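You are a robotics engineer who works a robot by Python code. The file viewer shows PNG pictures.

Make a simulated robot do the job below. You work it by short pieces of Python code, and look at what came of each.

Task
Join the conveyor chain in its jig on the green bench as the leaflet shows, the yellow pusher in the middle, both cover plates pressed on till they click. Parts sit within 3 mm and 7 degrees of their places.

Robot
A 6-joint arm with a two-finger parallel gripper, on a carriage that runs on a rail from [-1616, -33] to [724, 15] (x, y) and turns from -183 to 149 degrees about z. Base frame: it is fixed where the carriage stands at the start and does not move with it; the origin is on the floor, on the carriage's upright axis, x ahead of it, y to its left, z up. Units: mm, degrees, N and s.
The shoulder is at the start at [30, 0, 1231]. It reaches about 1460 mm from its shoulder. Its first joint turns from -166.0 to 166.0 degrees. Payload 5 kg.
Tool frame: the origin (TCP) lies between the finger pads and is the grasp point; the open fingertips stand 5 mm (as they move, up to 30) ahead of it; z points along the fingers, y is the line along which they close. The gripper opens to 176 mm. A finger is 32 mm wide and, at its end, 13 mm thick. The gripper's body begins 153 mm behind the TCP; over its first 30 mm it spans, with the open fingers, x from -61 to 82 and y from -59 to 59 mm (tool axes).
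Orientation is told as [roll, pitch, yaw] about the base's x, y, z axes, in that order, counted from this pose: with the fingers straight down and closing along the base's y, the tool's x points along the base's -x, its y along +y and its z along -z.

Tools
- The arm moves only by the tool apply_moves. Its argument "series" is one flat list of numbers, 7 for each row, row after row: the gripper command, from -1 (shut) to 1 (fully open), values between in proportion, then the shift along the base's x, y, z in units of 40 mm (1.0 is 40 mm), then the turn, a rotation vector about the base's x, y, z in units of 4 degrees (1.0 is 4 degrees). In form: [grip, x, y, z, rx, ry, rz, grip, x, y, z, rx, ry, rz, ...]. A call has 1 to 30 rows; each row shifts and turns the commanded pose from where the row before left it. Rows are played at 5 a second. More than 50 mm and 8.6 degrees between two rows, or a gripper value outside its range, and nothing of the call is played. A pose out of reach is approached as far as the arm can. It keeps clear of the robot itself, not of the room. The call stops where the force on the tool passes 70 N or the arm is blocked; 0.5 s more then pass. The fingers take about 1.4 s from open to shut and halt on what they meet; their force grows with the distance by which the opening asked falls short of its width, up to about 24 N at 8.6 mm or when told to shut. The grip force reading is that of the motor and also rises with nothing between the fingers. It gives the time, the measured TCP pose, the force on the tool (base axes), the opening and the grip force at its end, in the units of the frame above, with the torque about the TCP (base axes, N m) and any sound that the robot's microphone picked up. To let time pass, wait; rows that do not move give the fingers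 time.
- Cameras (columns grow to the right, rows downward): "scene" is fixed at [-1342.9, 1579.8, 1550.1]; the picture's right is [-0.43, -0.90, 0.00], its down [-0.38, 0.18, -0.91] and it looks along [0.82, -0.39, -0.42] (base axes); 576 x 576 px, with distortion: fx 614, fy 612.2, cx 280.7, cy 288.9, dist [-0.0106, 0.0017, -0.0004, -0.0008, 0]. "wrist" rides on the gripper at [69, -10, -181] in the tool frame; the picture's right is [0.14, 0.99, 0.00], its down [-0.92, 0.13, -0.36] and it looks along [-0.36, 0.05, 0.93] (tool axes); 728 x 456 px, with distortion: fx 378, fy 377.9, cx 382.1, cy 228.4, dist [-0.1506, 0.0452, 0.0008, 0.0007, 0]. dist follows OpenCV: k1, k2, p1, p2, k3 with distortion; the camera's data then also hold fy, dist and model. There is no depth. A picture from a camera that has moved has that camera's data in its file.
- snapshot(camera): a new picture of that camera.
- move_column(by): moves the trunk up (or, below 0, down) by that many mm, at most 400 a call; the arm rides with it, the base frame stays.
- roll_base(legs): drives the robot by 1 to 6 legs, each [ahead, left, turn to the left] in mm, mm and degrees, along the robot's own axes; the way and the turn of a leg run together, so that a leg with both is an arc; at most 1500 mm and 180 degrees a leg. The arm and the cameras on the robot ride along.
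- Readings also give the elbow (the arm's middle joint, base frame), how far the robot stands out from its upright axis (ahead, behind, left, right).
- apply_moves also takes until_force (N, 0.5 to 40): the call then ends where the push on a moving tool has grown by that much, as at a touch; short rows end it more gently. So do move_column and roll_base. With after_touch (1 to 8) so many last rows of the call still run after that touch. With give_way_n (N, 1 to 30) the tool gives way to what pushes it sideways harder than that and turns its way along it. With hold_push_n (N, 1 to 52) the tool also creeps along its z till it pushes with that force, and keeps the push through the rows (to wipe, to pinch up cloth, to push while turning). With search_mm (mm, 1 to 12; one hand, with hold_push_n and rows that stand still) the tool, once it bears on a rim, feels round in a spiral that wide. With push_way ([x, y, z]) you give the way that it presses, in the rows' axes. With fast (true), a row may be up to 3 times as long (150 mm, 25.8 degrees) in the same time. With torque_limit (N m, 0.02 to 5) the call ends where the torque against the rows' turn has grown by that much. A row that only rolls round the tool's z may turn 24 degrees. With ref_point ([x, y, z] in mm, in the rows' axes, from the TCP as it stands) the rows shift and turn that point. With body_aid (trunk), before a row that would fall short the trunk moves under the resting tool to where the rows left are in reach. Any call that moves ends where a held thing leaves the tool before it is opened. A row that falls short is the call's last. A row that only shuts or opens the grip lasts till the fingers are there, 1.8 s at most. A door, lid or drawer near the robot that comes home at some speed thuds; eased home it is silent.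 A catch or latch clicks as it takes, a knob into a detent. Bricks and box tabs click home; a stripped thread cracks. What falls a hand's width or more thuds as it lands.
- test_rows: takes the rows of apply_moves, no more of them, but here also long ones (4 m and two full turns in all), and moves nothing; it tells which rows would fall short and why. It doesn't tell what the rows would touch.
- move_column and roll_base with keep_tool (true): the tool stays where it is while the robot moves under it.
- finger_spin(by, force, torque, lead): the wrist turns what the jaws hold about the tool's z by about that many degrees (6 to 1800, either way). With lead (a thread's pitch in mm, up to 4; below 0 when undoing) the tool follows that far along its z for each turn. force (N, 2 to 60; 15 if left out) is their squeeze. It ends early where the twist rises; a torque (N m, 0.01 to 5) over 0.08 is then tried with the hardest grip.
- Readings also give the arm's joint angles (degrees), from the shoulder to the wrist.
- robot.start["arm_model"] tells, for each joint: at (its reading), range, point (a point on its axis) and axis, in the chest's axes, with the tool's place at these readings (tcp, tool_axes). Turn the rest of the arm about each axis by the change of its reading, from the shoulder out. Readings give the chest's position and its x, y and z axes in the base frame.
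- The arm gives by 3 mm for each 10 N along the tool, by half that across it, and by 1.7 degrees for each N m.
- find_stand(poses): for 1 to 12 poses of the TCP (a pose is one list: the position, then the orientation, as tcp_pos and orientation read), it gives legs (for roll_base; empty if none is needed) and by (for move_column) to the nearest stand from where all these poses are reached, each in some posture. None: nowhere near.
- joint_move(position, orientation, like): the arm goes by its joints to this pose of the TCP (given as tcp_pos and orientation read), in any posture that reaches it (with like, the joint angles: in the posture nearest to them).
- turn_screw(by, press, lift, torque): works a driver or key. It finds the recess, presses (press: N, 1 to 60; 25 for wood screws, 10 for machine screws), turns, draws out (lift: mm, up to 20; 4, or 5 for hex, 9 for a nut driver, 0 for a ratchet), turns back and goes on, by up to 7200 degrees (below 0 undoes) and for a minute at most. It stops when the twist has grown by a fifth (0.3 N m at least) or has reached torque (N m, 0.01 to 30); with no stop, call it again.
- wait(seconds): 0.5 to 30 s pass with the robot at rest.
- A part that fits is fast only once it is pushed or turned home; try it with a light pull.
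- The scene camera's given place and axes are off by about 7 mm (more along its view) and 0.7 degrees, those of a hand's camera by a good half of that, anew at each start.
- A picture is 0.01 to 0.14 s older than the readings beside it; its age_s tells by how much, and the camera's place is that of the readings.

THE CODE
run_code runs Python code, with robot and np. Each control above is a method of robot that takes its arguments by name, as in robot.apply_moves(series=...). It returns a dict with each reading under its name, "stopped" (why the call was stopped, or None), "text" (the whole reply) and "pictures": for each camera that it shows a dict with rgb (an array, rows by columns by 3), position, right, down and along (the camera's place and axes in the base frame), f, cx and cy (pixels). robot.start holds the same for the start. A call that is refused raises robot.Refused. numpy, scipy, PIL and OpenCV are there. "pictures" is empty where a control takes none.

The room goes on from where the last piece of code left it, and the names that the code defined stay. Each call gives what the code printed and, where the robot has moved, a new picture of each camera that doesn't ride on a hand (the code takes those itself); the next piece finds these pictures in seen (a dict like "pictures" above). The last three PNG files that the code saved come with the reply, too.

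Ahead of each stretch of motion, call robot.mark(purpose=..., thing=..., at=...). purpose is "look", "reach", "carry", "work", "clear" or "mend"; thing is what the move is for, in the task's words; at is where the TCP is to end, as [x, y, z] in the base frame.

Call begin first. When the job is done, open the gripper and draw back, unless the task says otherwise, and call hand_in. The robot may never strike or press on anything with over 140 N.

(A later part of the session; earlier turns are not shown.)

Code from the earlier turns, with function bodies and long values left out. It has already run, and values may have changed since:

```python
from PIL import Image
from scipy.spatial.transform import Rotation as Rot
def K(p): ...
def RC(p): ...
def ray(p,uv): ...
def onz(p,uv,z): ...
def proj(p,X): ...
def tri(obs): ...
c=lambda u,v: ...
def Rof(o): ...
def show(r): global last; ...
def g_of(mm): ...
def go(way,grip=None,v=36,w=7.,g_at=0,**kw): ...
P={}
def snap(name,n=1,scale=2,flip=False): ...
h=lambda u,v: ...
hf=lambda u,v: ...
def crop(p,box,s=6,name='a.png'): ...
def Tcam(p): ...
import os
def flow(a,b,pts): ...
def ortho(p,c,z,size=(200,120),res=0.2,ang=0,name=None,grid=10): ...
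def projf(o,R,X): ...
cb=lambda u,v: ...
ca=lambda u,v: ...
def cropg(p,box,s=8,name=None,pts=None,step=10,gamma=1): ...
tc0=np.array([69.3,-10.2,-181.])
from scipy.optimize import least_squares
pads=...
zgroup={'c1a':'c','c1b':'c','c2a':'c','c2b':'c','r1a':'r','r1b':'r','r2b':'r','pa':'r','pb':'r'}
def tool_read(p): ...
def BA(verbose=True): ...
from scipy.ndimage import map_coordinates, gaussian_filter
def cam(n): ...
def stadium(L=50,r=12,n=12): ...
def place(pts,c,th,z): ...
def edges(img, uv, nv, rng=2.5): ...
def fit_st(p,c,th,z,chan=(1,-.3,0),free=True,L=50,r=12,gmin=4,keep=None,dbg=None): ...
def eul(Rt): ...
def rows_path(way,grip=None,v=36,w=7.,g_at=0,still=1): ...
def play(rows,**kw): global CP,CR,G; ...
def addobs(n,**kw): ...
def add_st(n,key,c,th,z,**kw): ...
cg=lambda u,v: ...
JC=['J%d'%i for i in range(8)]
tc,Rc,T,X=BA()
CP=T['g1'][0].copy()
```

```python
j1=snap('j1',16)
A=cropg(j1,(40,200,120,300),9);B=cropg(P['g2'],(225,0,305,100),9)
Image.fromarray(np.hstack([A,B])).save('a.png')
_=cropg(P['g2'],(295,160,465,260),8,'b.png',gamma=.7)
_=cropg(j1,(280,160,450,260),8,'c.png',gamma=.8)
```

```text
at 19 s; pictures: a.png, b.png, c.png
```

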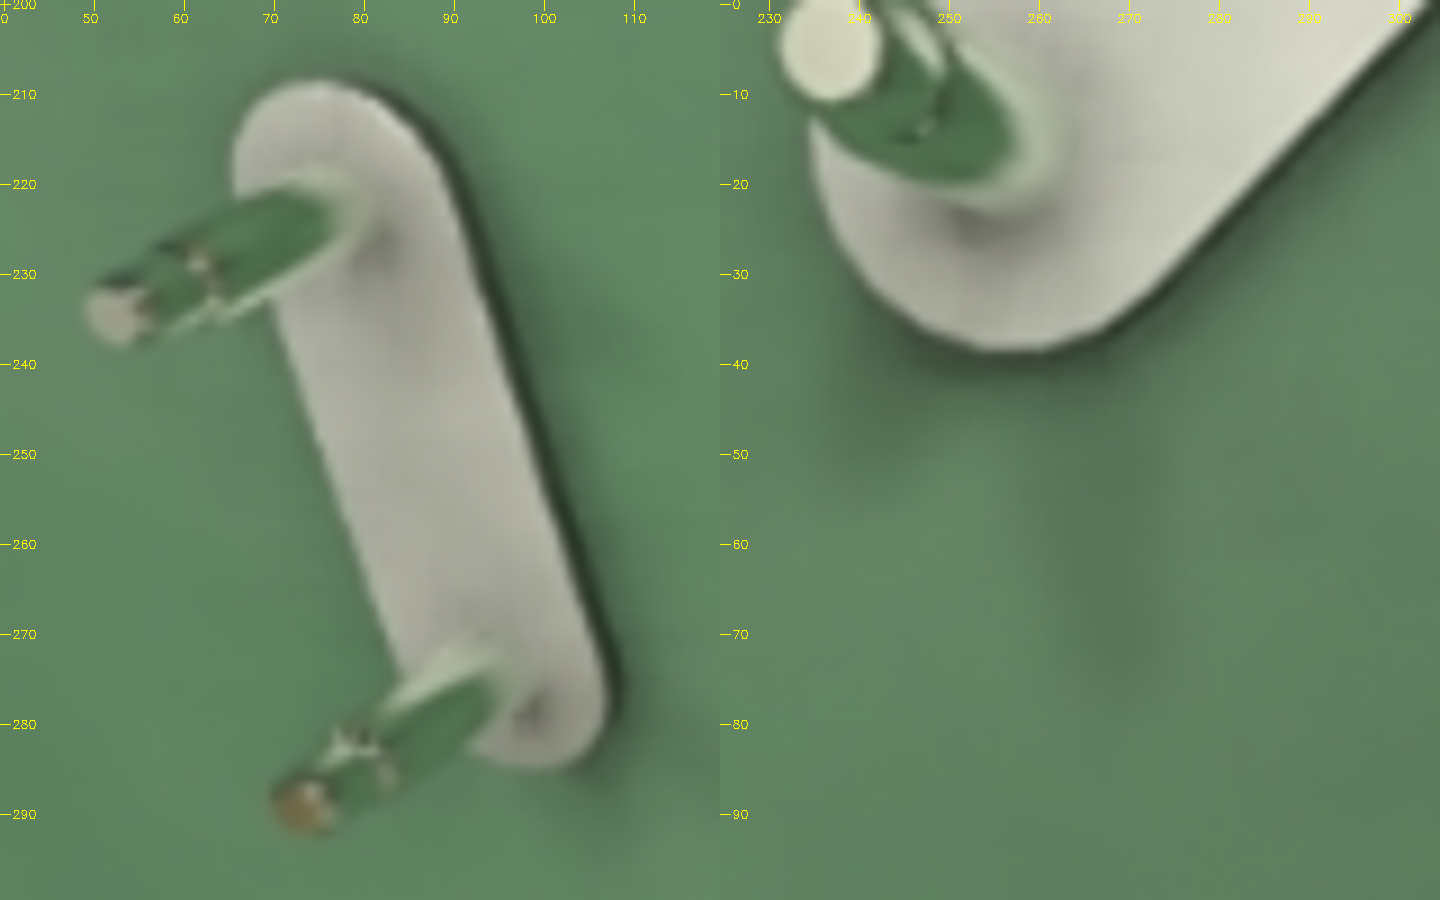

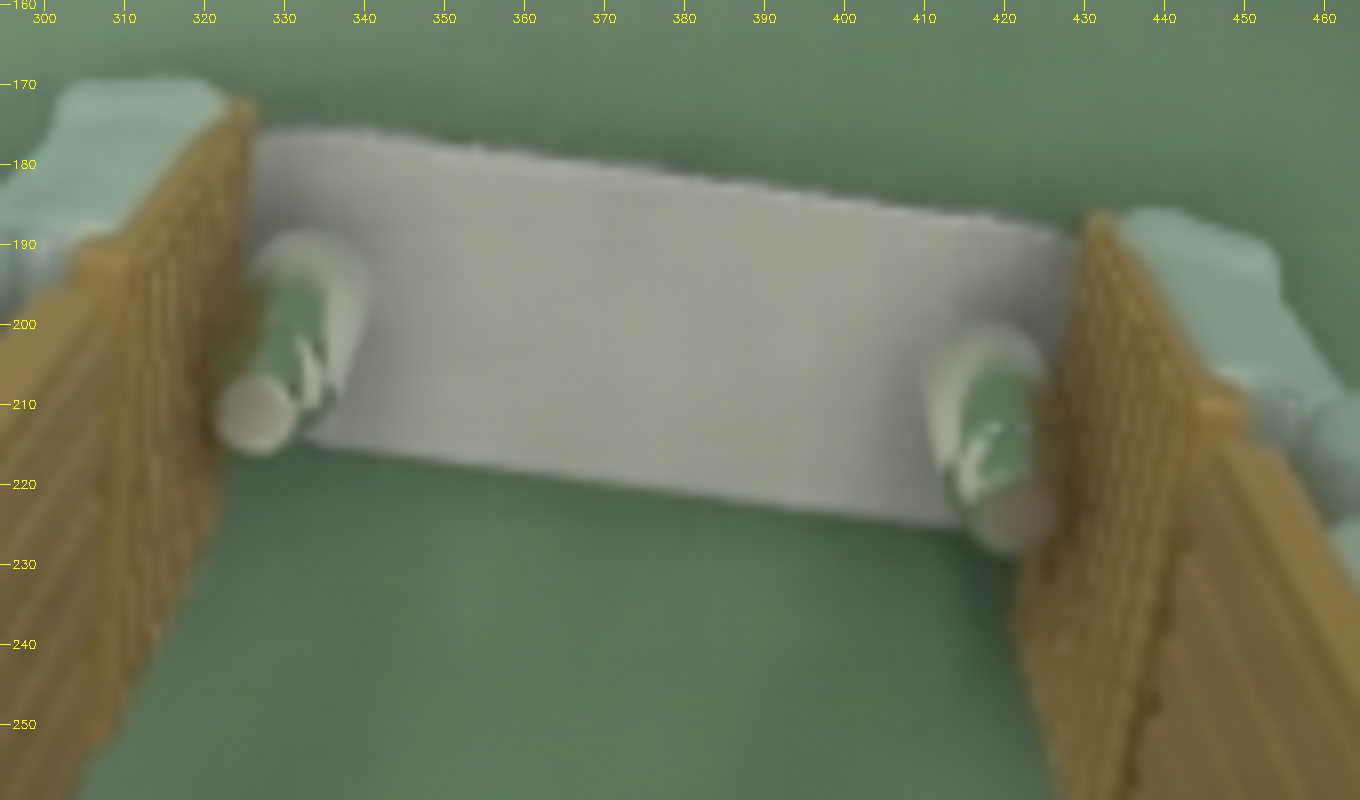

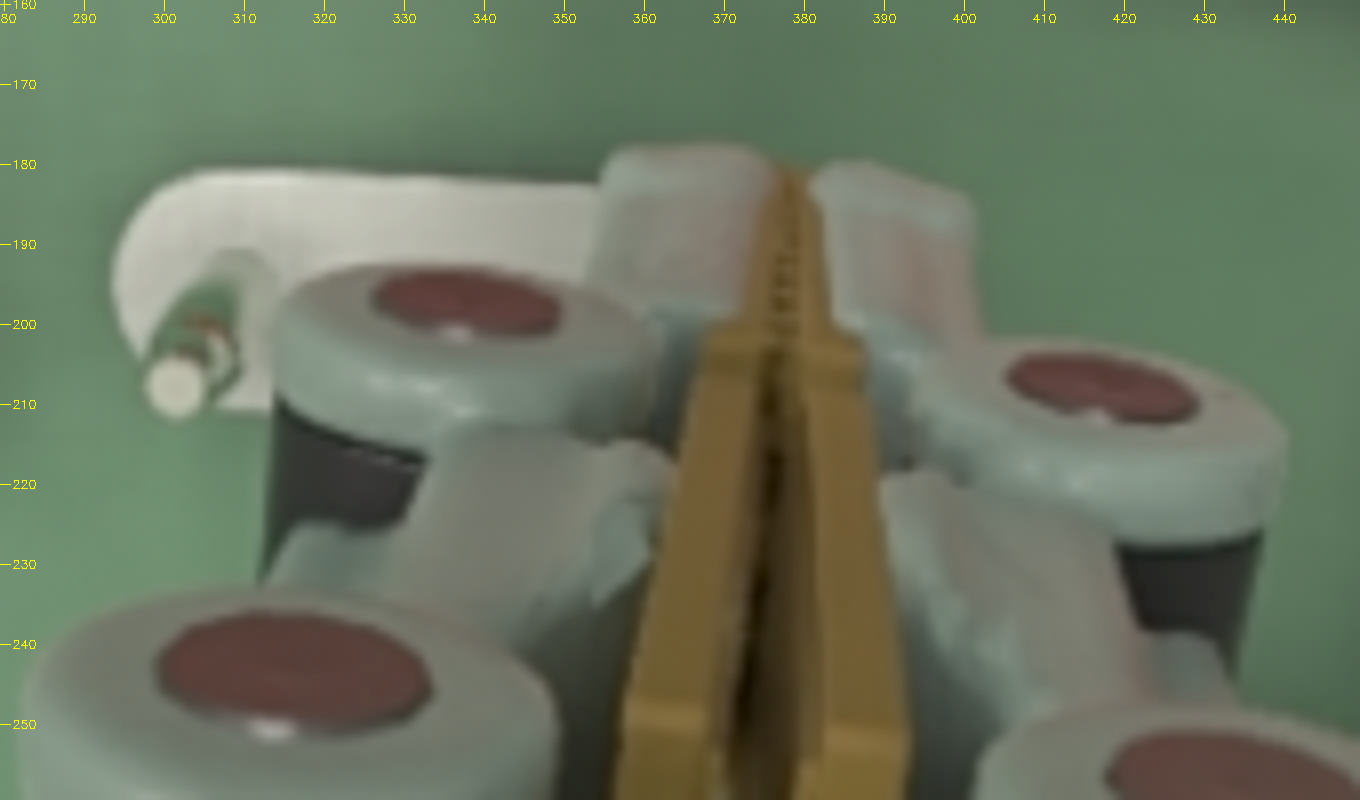

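```python
addobs('j1',c1a=h(596,833),c1b=h(678,802.5),r1b=h(686,714.5),pa=h(374,311.5),pb=h(465.5,418),r2a=h(1048,447.5),r2b=h(968,551),c2a=h(1090,594.5),c2b=h(1062,687),b1=h(331,144.5))
add_st('j1','C1',(1065,-661),44.5,855.5);add_st('j1','C2',(1232,-502.2),-79.5,855.5)
tc,Rc,T,X=BA()
p=cam('j1');a=onz(p,(308,196),855.5);b=onz(p,(356,198.3),855.5);th=np.degrees(np.arctan2(*(b-a)[1::-1]));cB=a+(b-a)/np.linalg.norm(b-a)*25;print(cB,th)
print(fit_st(p,(829,-544),107.3,855.5))
_=ortho(p,(1049,-346.6),870.5,(220,60),0.15,1.0,'a.png')
_=ortho(p,(1049,-346.6),870.5,(340,100),0.22,1.0,'b.png')
```

```text
j1 C1 [1065.18 -659.62   44.48   49.39   12.12] 0.06 48
j1 C2 [1232.43 -501.29  -79.29   49.57   12.07] 0.09 48
cost 44.106443845385385 199 he [-3.15  5.46  2.43  0.12 -0.18 -0.01] sd [0.73 0.36 1.58 0.08 0.11 0.07] pads [  0.06  -0.02   0.62   1.15 -39.4   -0.18  24.54]
g1 [ 0.51  0.25  0.42 -0.01  0.02  0.03]
g2 [ 0.2   0.83  0.32  0.03 -0.07  0.07]
h1 [ 1.15 -0.13 -0.35  0.02 -0.06 -0.03]
h1a [ 0.09 -0.45 -0.06 -0.01 -0.01 -0.01]
j1 [-0.32  0.03  0.01 -0.06  0.04 -0.02]
l1 [-0.76  0.42 -0.3   0.03  0.01 -0.03]
o1 [ 0.16  1.29  0.24  0.08 -0.02 -0.03]
c1a [1047.24 -678.3   856.17]
c1b [1082.9  -643.24  856.3 ]
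c2a [1227.59 -477.41  856.3 ]
c2b [1236.86 -526.51  856.21]
r1a [1043.7  -531.26  872.96]
r1b [1072.49 -572.22  873.04]
r2b [1159.49 -463.91  873.  ]
pa [ 923.84 -431.87  873.08]
pb [ 962.75 -462.95  873.01]
lf1 [ 889.48 -720.01  857.49]
lf2 [1048.65 -719.31  865.35]
b1 [ 896.73 -379.23  865.29]
r2a [1173.11 -415.56  872.97]
PB0 [ 940.91 -576.01  856.26]
PB1 [ 967.67 -534.3   856.26]
C10 [1047.37 -678.2   856.27]
C11 [1083.03 -643.36  856.29]
C20 [1227.72 -477.52  856.29]
C21 [1236.93 -526.45  856.29]
J0 [ 962.52 -361.52  871.76]
J1 [ 961.76 -336.51  871.78]
J2 [1037.03 -335.13  871.8 ]
J3 [1036.75 -360.1   871.78]
J4 [1060.82 -359.4   871.77]
J5 [1060.07 -334.46  871.79]
J6 [1134.83 -333.48  871.81]
J7 [1134.47 -357.87  871.78]
[1037.75 -439.02  855.5 ] 12.71164403928733
(array([ 828.61, -543.93,  107.08,   49.81,   12.01]), 0.1, 45)
at 19 s; pictures: a.png, b.png
```

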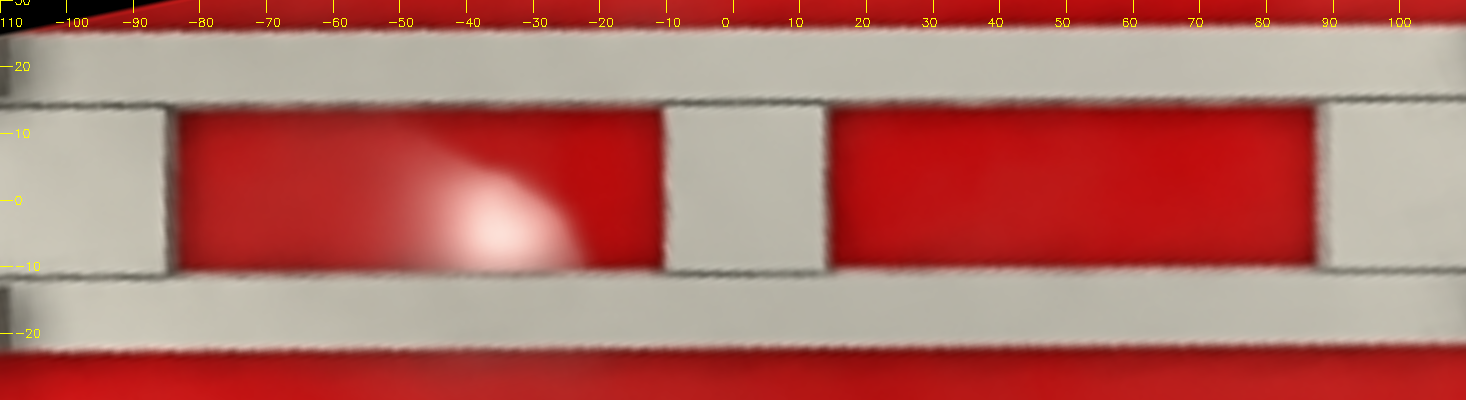

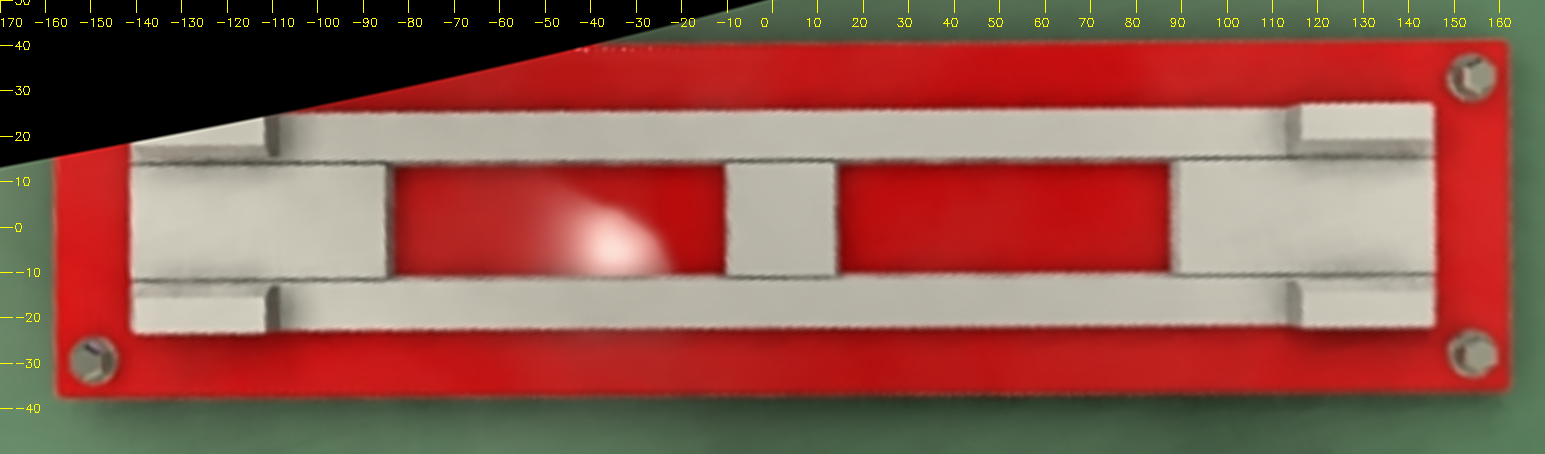

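```python
loc=np.array([(166,275.5),(166,105.5),(664,102.5),(665,272.5),(827,272),(826,102),(1329,99.5),(1329,269.5)]);loc=np.c_[(loc[:,0]-733)*.15,(200-loc[:,1])*.15]
addobs('j1',**dict(zip(JC,proj(p,place(loc,(1049,-346.6),1.0,870.5)))))
addobs('j1',b2=h(1164,357.5));addobs('o1',b2=h(974,96));zgroup['b1']=zgroup['b2']='b'
addobs('o1',J7=h(822,24))
tc,Rc,T,X=BA(False)
JX=np.array([X[k] for k in JC]);print(JX,JX.mean(0),X['C10'],X['r1a'],X['b1'],X['b2'],tc-tc0)
robot.mark(purpose='mend',thing='first pin link',at=[1038,-439,883])
go([((1037.8,-439,922),(0,0,12.7))],g_of(44),w=8,still=2)
snap('g3',8);print(CP,cam('g3')['t'],eul(cam('g3')['Rt']))
```

```text
[[ 963.57 -359.49  868.33]
 [ 962.94 -333.92  868.25]
 [1038.87 -332.41  868.35]
 [1038.98 -357.84  868.3 ]
 [1063.43 -357.21  868.32]
 [1062.8  -331.69  868.26]
 [1138.97 -330.18  868.21]
 [1138.88 -355.3   868.22]] [1051.06 -344.76  868.28] [1047.38 -678.03  857.01] [1043.79 -531.3   873.41] [ 896.83 -379.29  865.4 ] [1206.24 -372.16  865.35] [-3.03  5.37  2.29]
{'stopped': None, 'clock': 21.9, 'tcp_pos': [1037.9, -439.5, 921.0], 'orientation': [0.2, 0.0, 12.8], 'ft_force': [0.3, 0.3, 0.3], 'moment': [0.0, -0.05, 0.01], 'opening': 43.7, 'finger_force': 0.0}
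   ['joint angles: [48.2, 39.8, 0.0, 126.5, 0.4, 13.9, -61.6]', "joints allow a turn about the tool's z of: [230.0, -110.0]"]
[1037.8 -439.   922. ] [1038.12 -439.77  921.36] [ 0.14 -0.09 12.69]
at 22 s; pictures: scene, g3.png
```

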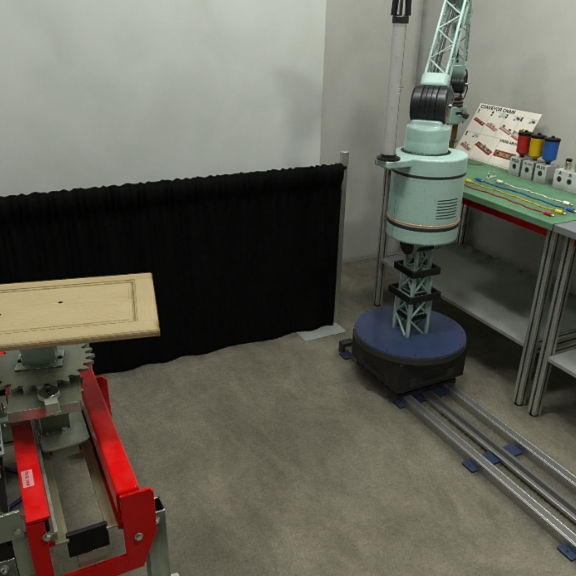

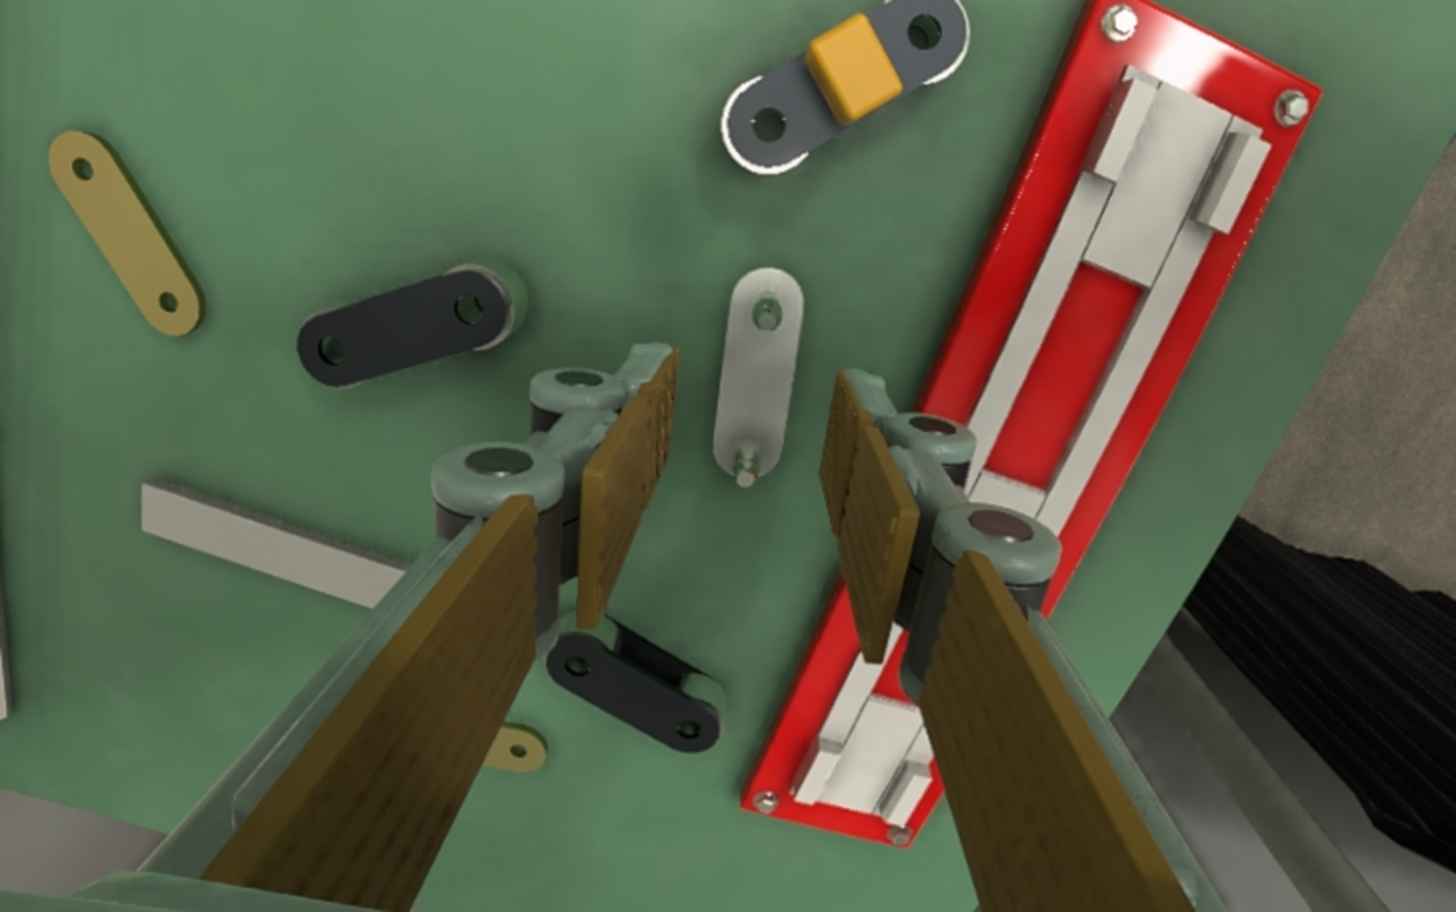

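```python
addobs('g3',c1a=h(82.5,168.5),c1b=h(168.5,301.5),r1a=h(469,309),r1b=h(331.5,350.5),pa=h(924,33),pb=h(768.5,125),r2a=h(689,729),r2b=h(577,665),c2a=h(518,751),b1=h(1120,22),b2=h(766,801),J0=h(1082,261),J1=h(1150,289),J2=h(1048,493),J3=h(983,472),J7=h(872,700))
add_st('g3','C1',(1065.2,-660.8),44.5,856.5)
tc,Rc,T,X=BA()
p=cam('g3');zc=X['C10'][2]
print(fit_st(p,(1037.8,-439),12.7,zc,dbg='a.png'),p['t'],eul(p['Rt']))
_=cropg(p,(315,165,445,255),10,'b.png',gamma=.8)
_=cropg(P['g2'],(250,350,370,420),10,'c.png',gamma=.8,pts=np.vstack([proj(cam('g2'),place(stadium()[0],(X['C10']+X['C11'])/2,44.35,z)) for z in(zc,zc-3)]))
```

```text
g3 C1 [1065.16 -659.32   44.13   49.27   12.06] 0.01 48
cost 76.6559247731224 259 he [-3.16  5.36  2.25  0.1  -0.16 -0.01] sd [0.51 0.32 1.54 0.07 0.08 0.07] pads [  0.07   0.05   0.62   1.21 -39.46  -0.14  24.6 ]
g1 [ 0.58  0.31  0.22 -0.02 -0.03  0.03]
g2 [ 0.35  0.92  0.21  0.03 -0.07  0.07]
g3 [-0.3  -0.04  0.   -0.1   0.02  0.02]
h1 [ 1.25 -0.1  -0.37  0.05 -0.06 -0.03]
h1a [ 0.11 -0.57  0.1   0.09 -0.01  0.  ]
j1 [-0.37  0.13 -0.09 -0.09  0.02 -0.04]
l1 [-0.87  0.44 -0.29  0.03  0.02 -0.04]
o1 [ 0.16  1.31  0.2   0.08 -0.01 -0.05]
c1a [1047.16 -678.04  856.35]
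c1b [1082.8  -643.01  856.48]
c2a [1227.59 -477.3   856.5 ]
c2b [1236.85 -526.37  856.41]
r1a [1043.86 -531.1   873.06]
r1b [1072.47 -572.07  873.15]
r2b [1159.56 -463.91  873.12]
pa [ 923.94 -431.69  873.13]
pb [ 962.85 -462.83  873.09]
lf1 [ 889.56 -719.65  857.65]
lf2 [1048.59 -719.05  865.46]
b1 [ 896.72 -378.87  865.3 ]
r2a [1173.18 -415.56  873.07]
PB0 [ 940.92 -575.84  856.45]
PB1 [ 967.68 -534.14  856.45]
C10 [1047.32 -677.9   856.43]
C11 [1082.97 -643.12  856.46]
C20 [1227.74 -477.37  856.49]
C21 [1236.91 -526.31  856.49]
J0 [ 963.62 -359.08  868.24]
J1 [ 962.89 -333.62  868.16]
J2 [1038.46 -332.03  868.25]
J3 [1038.83 -357.45  868.21]
J4 [1063.39 -356.91  868.22]
J5 [1062.77 -331.36  868.17]
J6 [1138.96 -329.88  868.11]
J7 [1138.9  -354.8   868.14]
b2 [1206.29 -371.89  865.21]
(array([1038.32, -438.46,   12.8 ,   49.66,   11.89]), 0.1, 46) [1038.03 -440.07  921.73] [ 0.04 -0.04 12.71]
at 22 s; pictures: a.png, b.png, c.png
```

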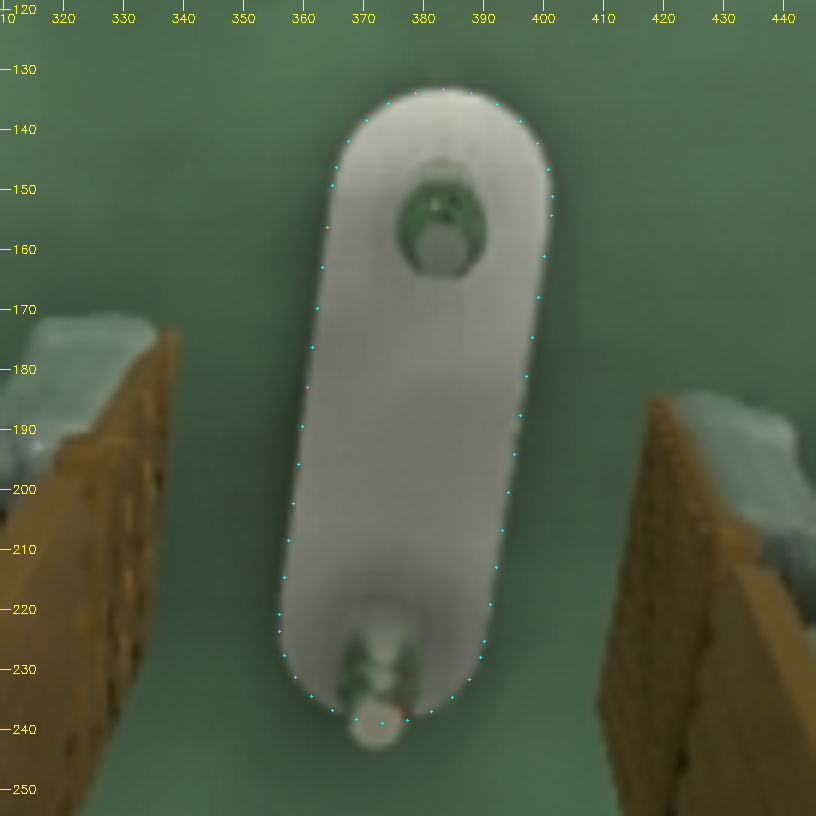

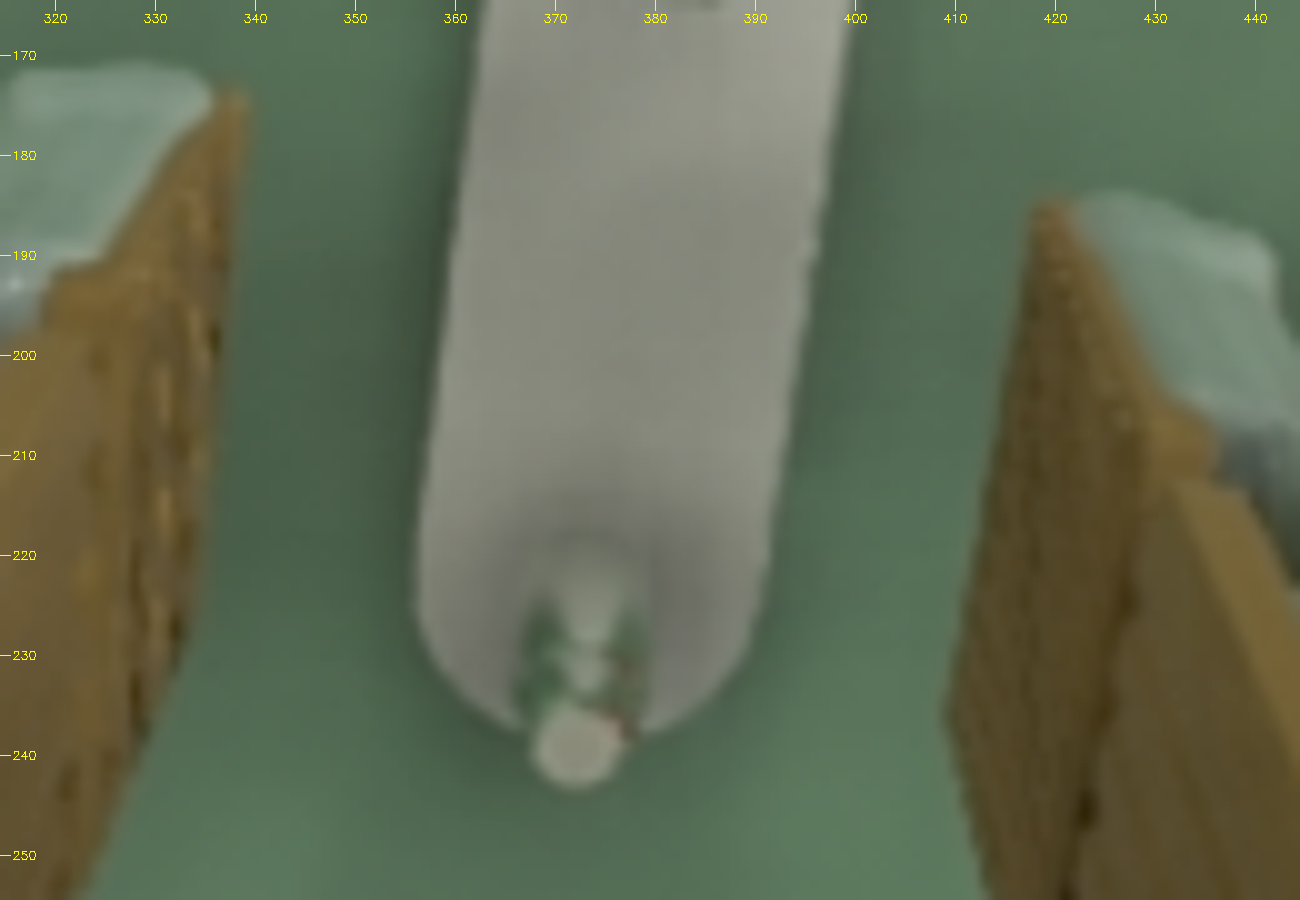

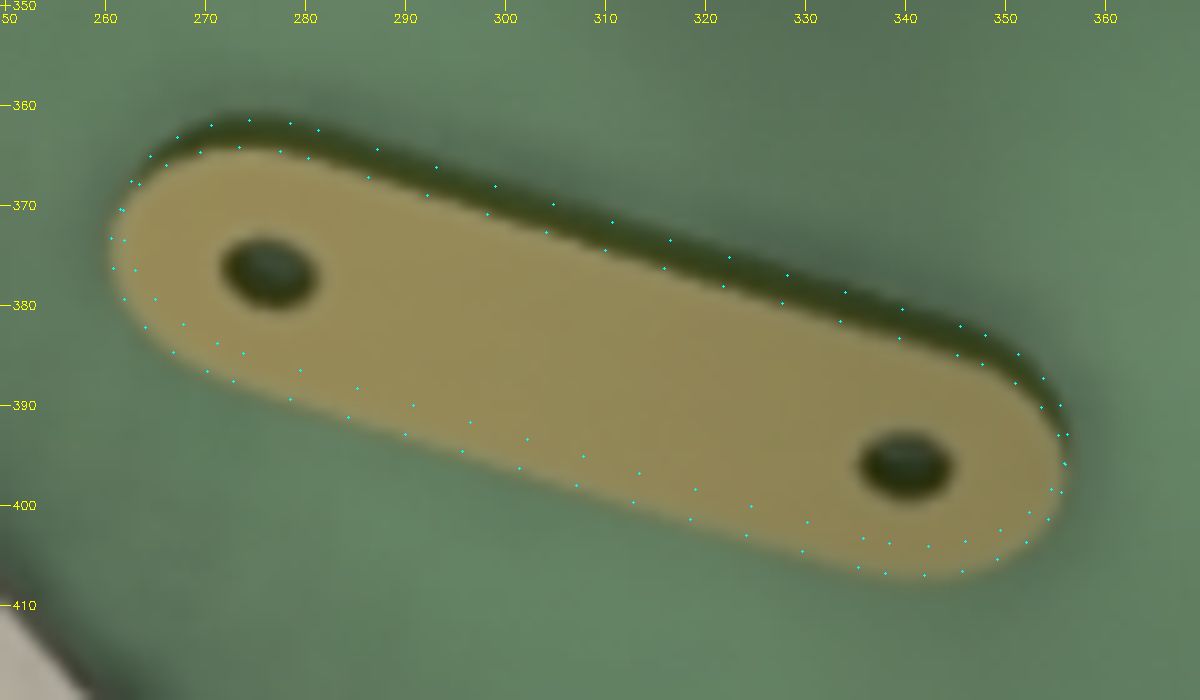

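```python
CP=T['g3'][0].copy()
go([((1038.3,-438.6,887.5),None)],g_of(33),v=15,still=1)
r=go([((1038.3,-438.6,876),None)],v=1,still=0,until_force=2.5)
snap('g4',8);print(CP,cam('g4')['t'],eul(cam('g4')['Rt']))
```

```text
{'stopped': None, 'clock': 23.3, 'tcp_pos': [1039.4, -438.5, 886.8], 'orientation': [0.2, 0.0, 12.8], 'ft_force': [1.0, -0.8, -0.2], 'moment': [-0.05, 0.0, 0.01], 'opening': 32.8, 'finger_force': 0.1}
   ['joint angles: [48.1, 43.1, 0.0, 126.6, 0.6, 10.5, -61.6]', "joints allow a turn about the tool's z of: [230.0, -110.0]"]
{'stopped': "stopped in row 12: the force on the tool changed by as much as was asked; the commanded pose now lies on the row's line, as far along as the tool got", 'clock': 26.1, 'tcp_pos': [1038.2, -437.9, 878.7], 'orientation': [0.2, 0.0, 12.8], 'ft_force': [0.4, -0.8, 0.7], 'moment': [0.02, -0.04, -0.04], 'opening': 32.8, 'finger_force': 0.2}
   ['joint angles: [48.1, 43.8, 0.0, 126.7, 0.5, 9.7, -61.5]', "joints allow a turn about the tool's z of: [230.0, -110.0]", "stopped in row 12: the force on the tool changed by as much as was asked; the commanded pose now lies on the row's line, as far along as the tool got"]
[1038.2 -437.9  878.7] [1038.43 -437.81  878.64] [ 0.11 -0.06 12.71]
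at 26 s; pictures: scene, g4.png
```

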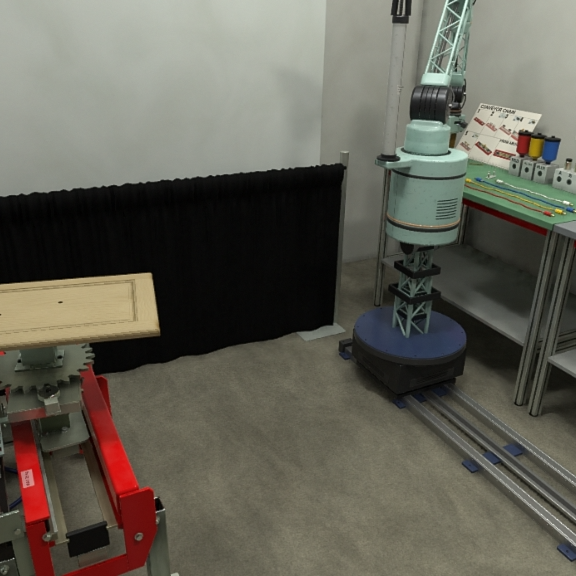

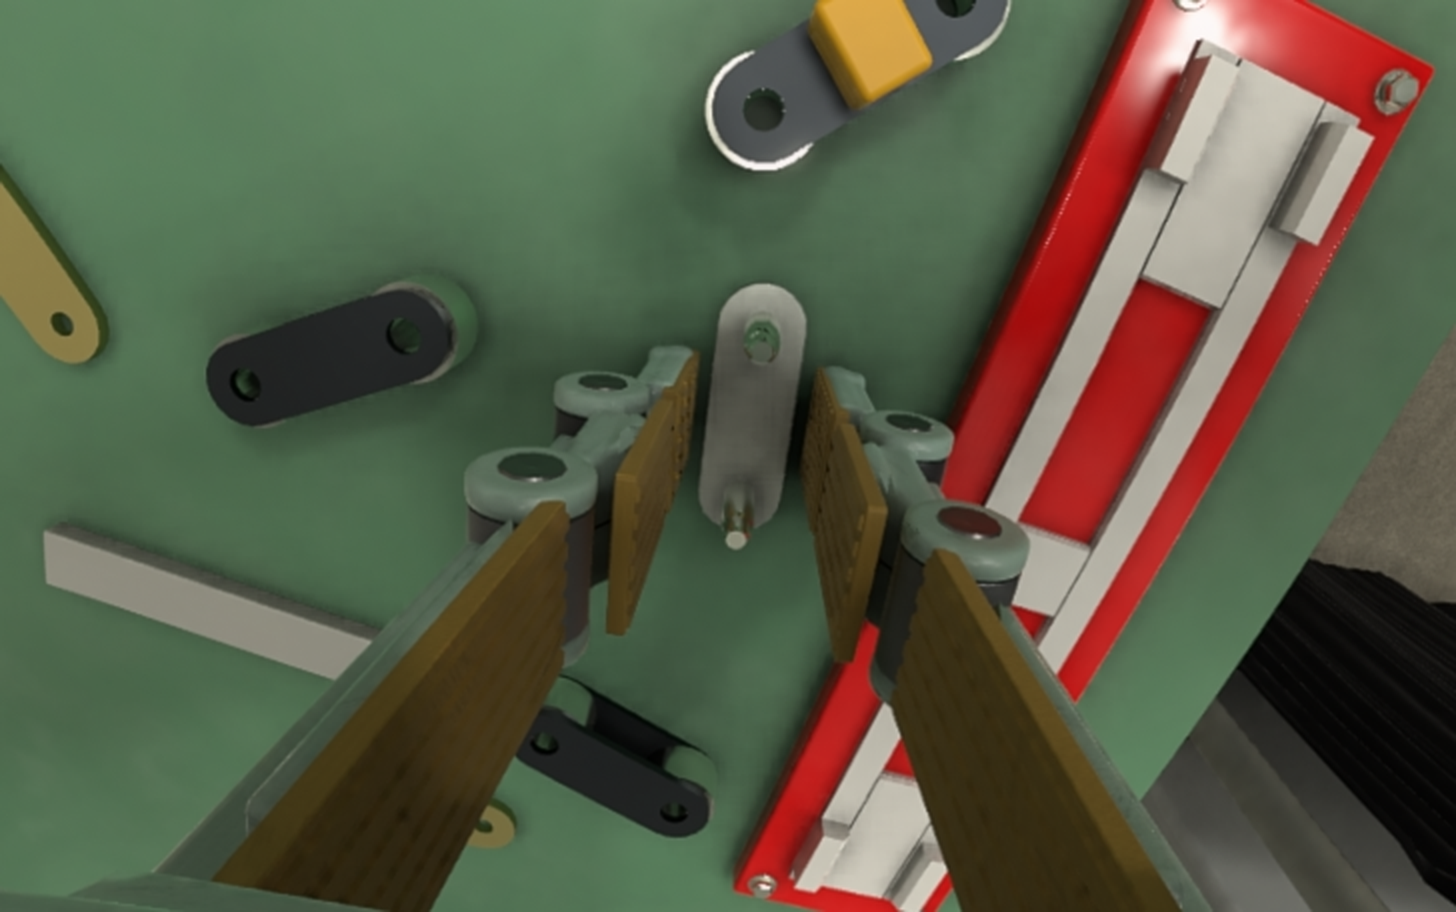

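```python
play([[g_of(14),0,0,.4/40,0,0,0]]+[[g_of(14),0,0,0,0,0,0]]*4)
snap('g5',8);print(CP,cam('g5')['t'],eul(cam('g5')['Rt']))
for n in('g4','g5'): print(fit_st(cam(n),(1038.3,-438.5),12.7,zc))
A=cropg(P['g4'],(335,135,425,280),6,gamma=.8);B=cropg(P['g5'],(335,135,425,280),6,gamma=.8)
Image.fromarray(np.hstack([A,B])).save('a.png');os.remove('g5.png')
```

```text
{'stopped': None, 'clock': 27.5, 'tcp_pos': [1038.2, -437.9, 878.7], 'orientation': [0.2, 0.0, 12.8], 'ft_force': [-1.2, 0.3, -0.5], 'moment': [-0.01, -0.03, -0.02], 'opening': 24.1, 'finger_force': 22.5}
   ['mean force: [-0.07, 0.0, 0.02]', 'joint angles: [48.1, 43.8, 0.0, 126.7, 0.6, 9.7, -61.5]', "joints allow a turn about the tool's z of: [230.0, -110.0]"]
[1038.2 -437.9  879.1] [1038.43 -437.81  878.65] [ 0.11 -0.06 12.71]
(array([1037.91, -437.96,   12.8 ,   49.32,   11.91]), 0.1, 45)
(array([1037.85, -437.76,   12.81,   49.44,   11.82]), 0.09, 34)
at 28 s; pictures: scene, a.png
```

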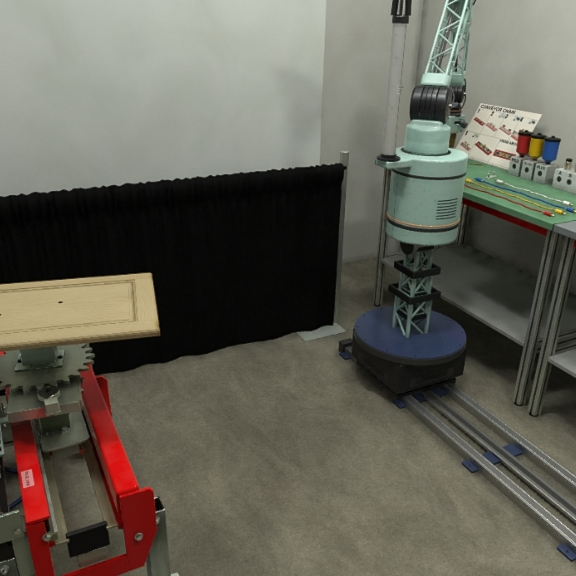

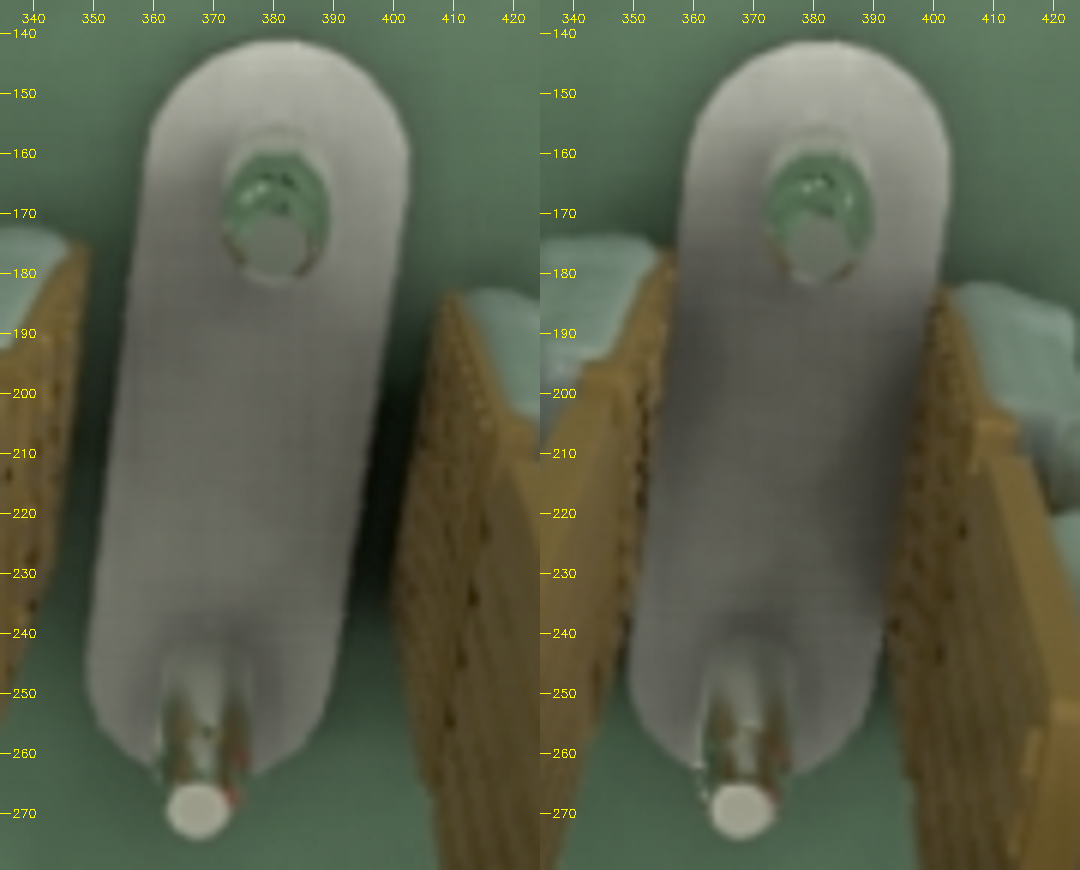

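```python
JX=np.array([X[k] for k in JC]);JO=JX.mean(0);zj=JO[2];d=JX[6]+JX[7]-JX[0]-JX[1];JA=np.degrees(np.arctan2(d[1],d[0]));print(JO,JA)
def J(a,b=0,z=0): return place(np.array([[a,b]]),JO,JA,z)[0]
robot.mark(purpose='carry',thing='first pin link',at=[float(v) for v in J(50,0,894.5)])
go([((1039,-436,902),None),(J(47,-8,906),(0,0,JA)),(J(50.5,0,898.5),(0,0,JA))],v=22,still=3)
snap('p1',8);print(CP,cam('p1')['t'],eul(cam('p1')['Rt']))
```

```text
[1050.98 -344.39  868.19] 1.3075704001795074
{'stopped': None, 'clock': 29.7, 'tcp_pos': [1100.8, -342.9, 900.5], 'orientation': [0.2, 0.1, 1.4], 'ft_force': [0.2, 0.5, -1.6], 'moment': [0.01, 0.0, 0.01], 'opening': 24.1, 'finger_force': 22.6}
   ['joint angles: [37.2, 41.2, 0.0, 129.1, 0.4, 9.9, -39.1]', "joints allow a turn about the tool's z of: [210.0, -130.0]"]
[1101.46 -343.24  898.5 ] [1100.94 -343.08  900.52] [0.09 0.07 1.45]
at 30 s; pictures: scene, p1.png
```

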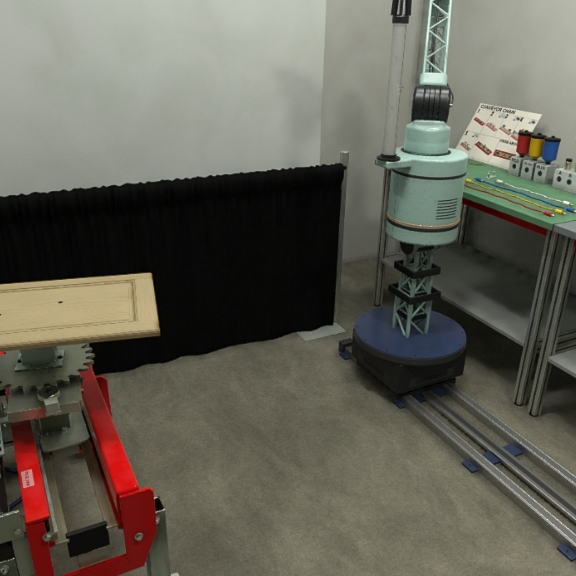

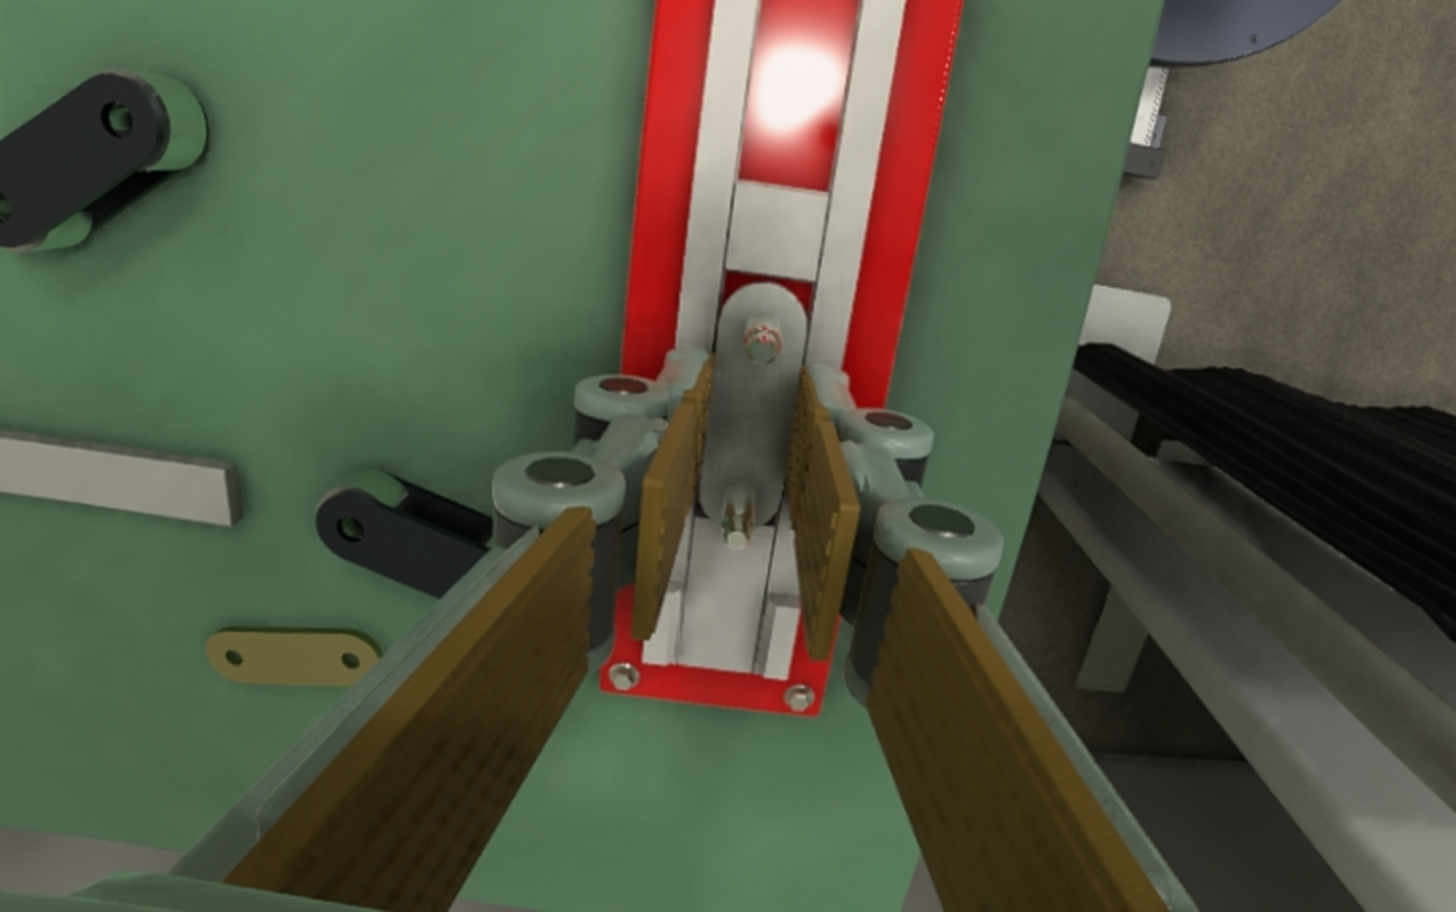

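```python
JD=np.array([24.2,39.8,162.,12.2,87.8,144.5])
def jig_model(D):
    E=[]
    for s_ in(1,-1):
        for a in np.linspace(-104,104,27):E.append((a,s_*D[0],0,0,s_,0))
        for a in np.linspace(-155,155,32):E.append((a,s_*D[1],-3.8,0,s_,1))
        for b in np.linspace(-32,32,12):E.append((s_*D[2],b,-3.8,s_,0,1))
        for b in np.linspace(-10,10,9):E+=[(s_*D[3],b,0,s_,0,0),(s_*D[4],b,0,-s_,0,0),(s_*D[5],b,0,s_,0,0)]
    return np.array(E)
def jig_edges(p,o,R,D,rng):
    E=jig_model(D);W=place(E[:,:2],JO,JA,zj+E[:,2]);W2=place(E[:,:2]+.1*E[:,3:5],JO,JA,zj+E[:,2])
    uv=projf(o,R,W);nv=projf(o,R,W2)-uv;nv/=np.linalg.norm(nv,axis=1)[:,None]
    f=p['rgb'].astype(float);e0,g0=edges(f[...,1],uv,nv,rng);e1,g1=edges(-f[...,1],uv,nv,rng);k=E[:,5]==1
    e=np.where(k[:,None],e1,e0);g=np.where(k,g1,g0)
    col=lambda q:np.stack([map_coordinates(f[...,c],[q[:,1],q[:,0]],order=1,mode='nearest') for c in range(3)],1)
    ci,co=col(e-3*nv),col(e+3*nv);red=lambda c:c[:,0]>2.5*c[:,1];wh=lambda c:(c[:,1]>110)&(abs(c[:,0]-c[:,1])<20);gr=lambda c:c[:,1]>1.15*c[:,0]
    ok=(g>12)&np.where(k,red(ci)&gr(co),wh(ci)&red(co))&(((W2-W)*10*(o-W)).sum(1)<4)
    return e,nv,ok
def jig_pts(D): E=jig_model(D);return place(E[:,:2],JO,JA,zj+E[:,2])
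def locate(n,dbg=None):
    T.pop(n,None);p=cam(n);o0,R00=p['position'],RC(p);x=np.zeros(6)
    f=lambda x:(o0+x[:3],Rot.from_rotvec(x[3:],degrees=True).as_matrix()@R00)
    for rng in(5,3,2):
        e,nv,ok=jig_edges(p,*f(x),JD,rng)
        s=least_squares(lambda y:np.r_[((projf(*f(y),jig_pts(JD))-e)*nv).sum(1)[ok]/.7,y[:3]/.7,y[3:]/.1],x,loss='soft_l1');x=s.x
    o,R=f(x);Rt=R@Rc.T;T[n]=(o-Rt@tc,Rt)
    print(n,'corr',x,'n',ok.sum(),'med',round(np.median(abs(s.fun))*.7,2),'tcp',T[n][0],'loc',toJ(T[n][0]),eul(Rt))
    if dbg: cropg(p,(0,0,728,456),2,dbg,e[ok],50)
    return cam(n)
def toJ(w):
    d=np.array(w[:2])-JO[:2];c_,s_=np.cos(np.radians(JA)),np.sin(np.radians(JA));return np.array([c_*d[0]+s_*d[1],-s_*d[0]+c_*d[1]])
data=[(cam(n),jig_edges(cam(n),cam(n)['position'],RC(cam(n)),JD,3)) for n in('j1','g3','h1','g1','o1')]
def rj(y):
    E=jig_model(y[:6]);W=place(E[:,:2],JO[:2]+y[6:8],JA+y[8],zj+E[:,2])
    return np.concatenate([((proj(p,W)-e)*nv).sum(1)[ok] for p,(e,nv,ok) in data]+[(y[:6]-JD)*[.1,.1,.1,3,3,.1]])
s=least_squares(rj,np.r_[JD,0,0,0],loss='soft_l1',f_scale=.3);print(s.x,np.median(abs(s.fun)),len(s.fun))
JD=s.x[:6]
p=locate('p1')
x,e,m=fit_st(p,p['t'],JA,p['t'][2]-22.2,chan=(0,1,0),free=False,L=49.4,r=11.85,gmin=10,keep=lambda a,b:a[:,0]<-25);print(toJ(x),x,e,m)
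print(flow(P['g5'],p,[(368,269.5),(381,175)]))
pts=np.vstack([proj(p,place(stadium(49.4,11.85)[0],p['t'][:2]+p['Rt'][:2,:2]@[.55,.18],eul(p['Rt'])[2]+.1,p['t'][2]-22.2)),proj(p,JX),proj(p,place(np.array([[a,b] for a in range(-10,110,5) for b in(-12.75,12.75)]),JO,JA,zj))])
_=cropg(p,(330,80,430,300),6,'a.png',pts,gamma=.8)
```

```text
[ 24.21  39.06 163.51  11.97  87.97 144.96   0.05  -0.15   0.01] 0.2130538782848745 341
p1 corr [ 0.36 -0.25 -0.24 -0.02 -0.03 -0.01] n 78 med 0.22 tcp [1101.4  -343.4   900.31] loc [50.43 -0.16] [0.07 0.04 1.44]
[48.46 -7.3 ] [1099.59 -350.58  -15.28   49.4    11.85] 0.06 12
[[364.25 227.33]
 [377.52 183.27]]
at 30 s; pictures: a.png
```

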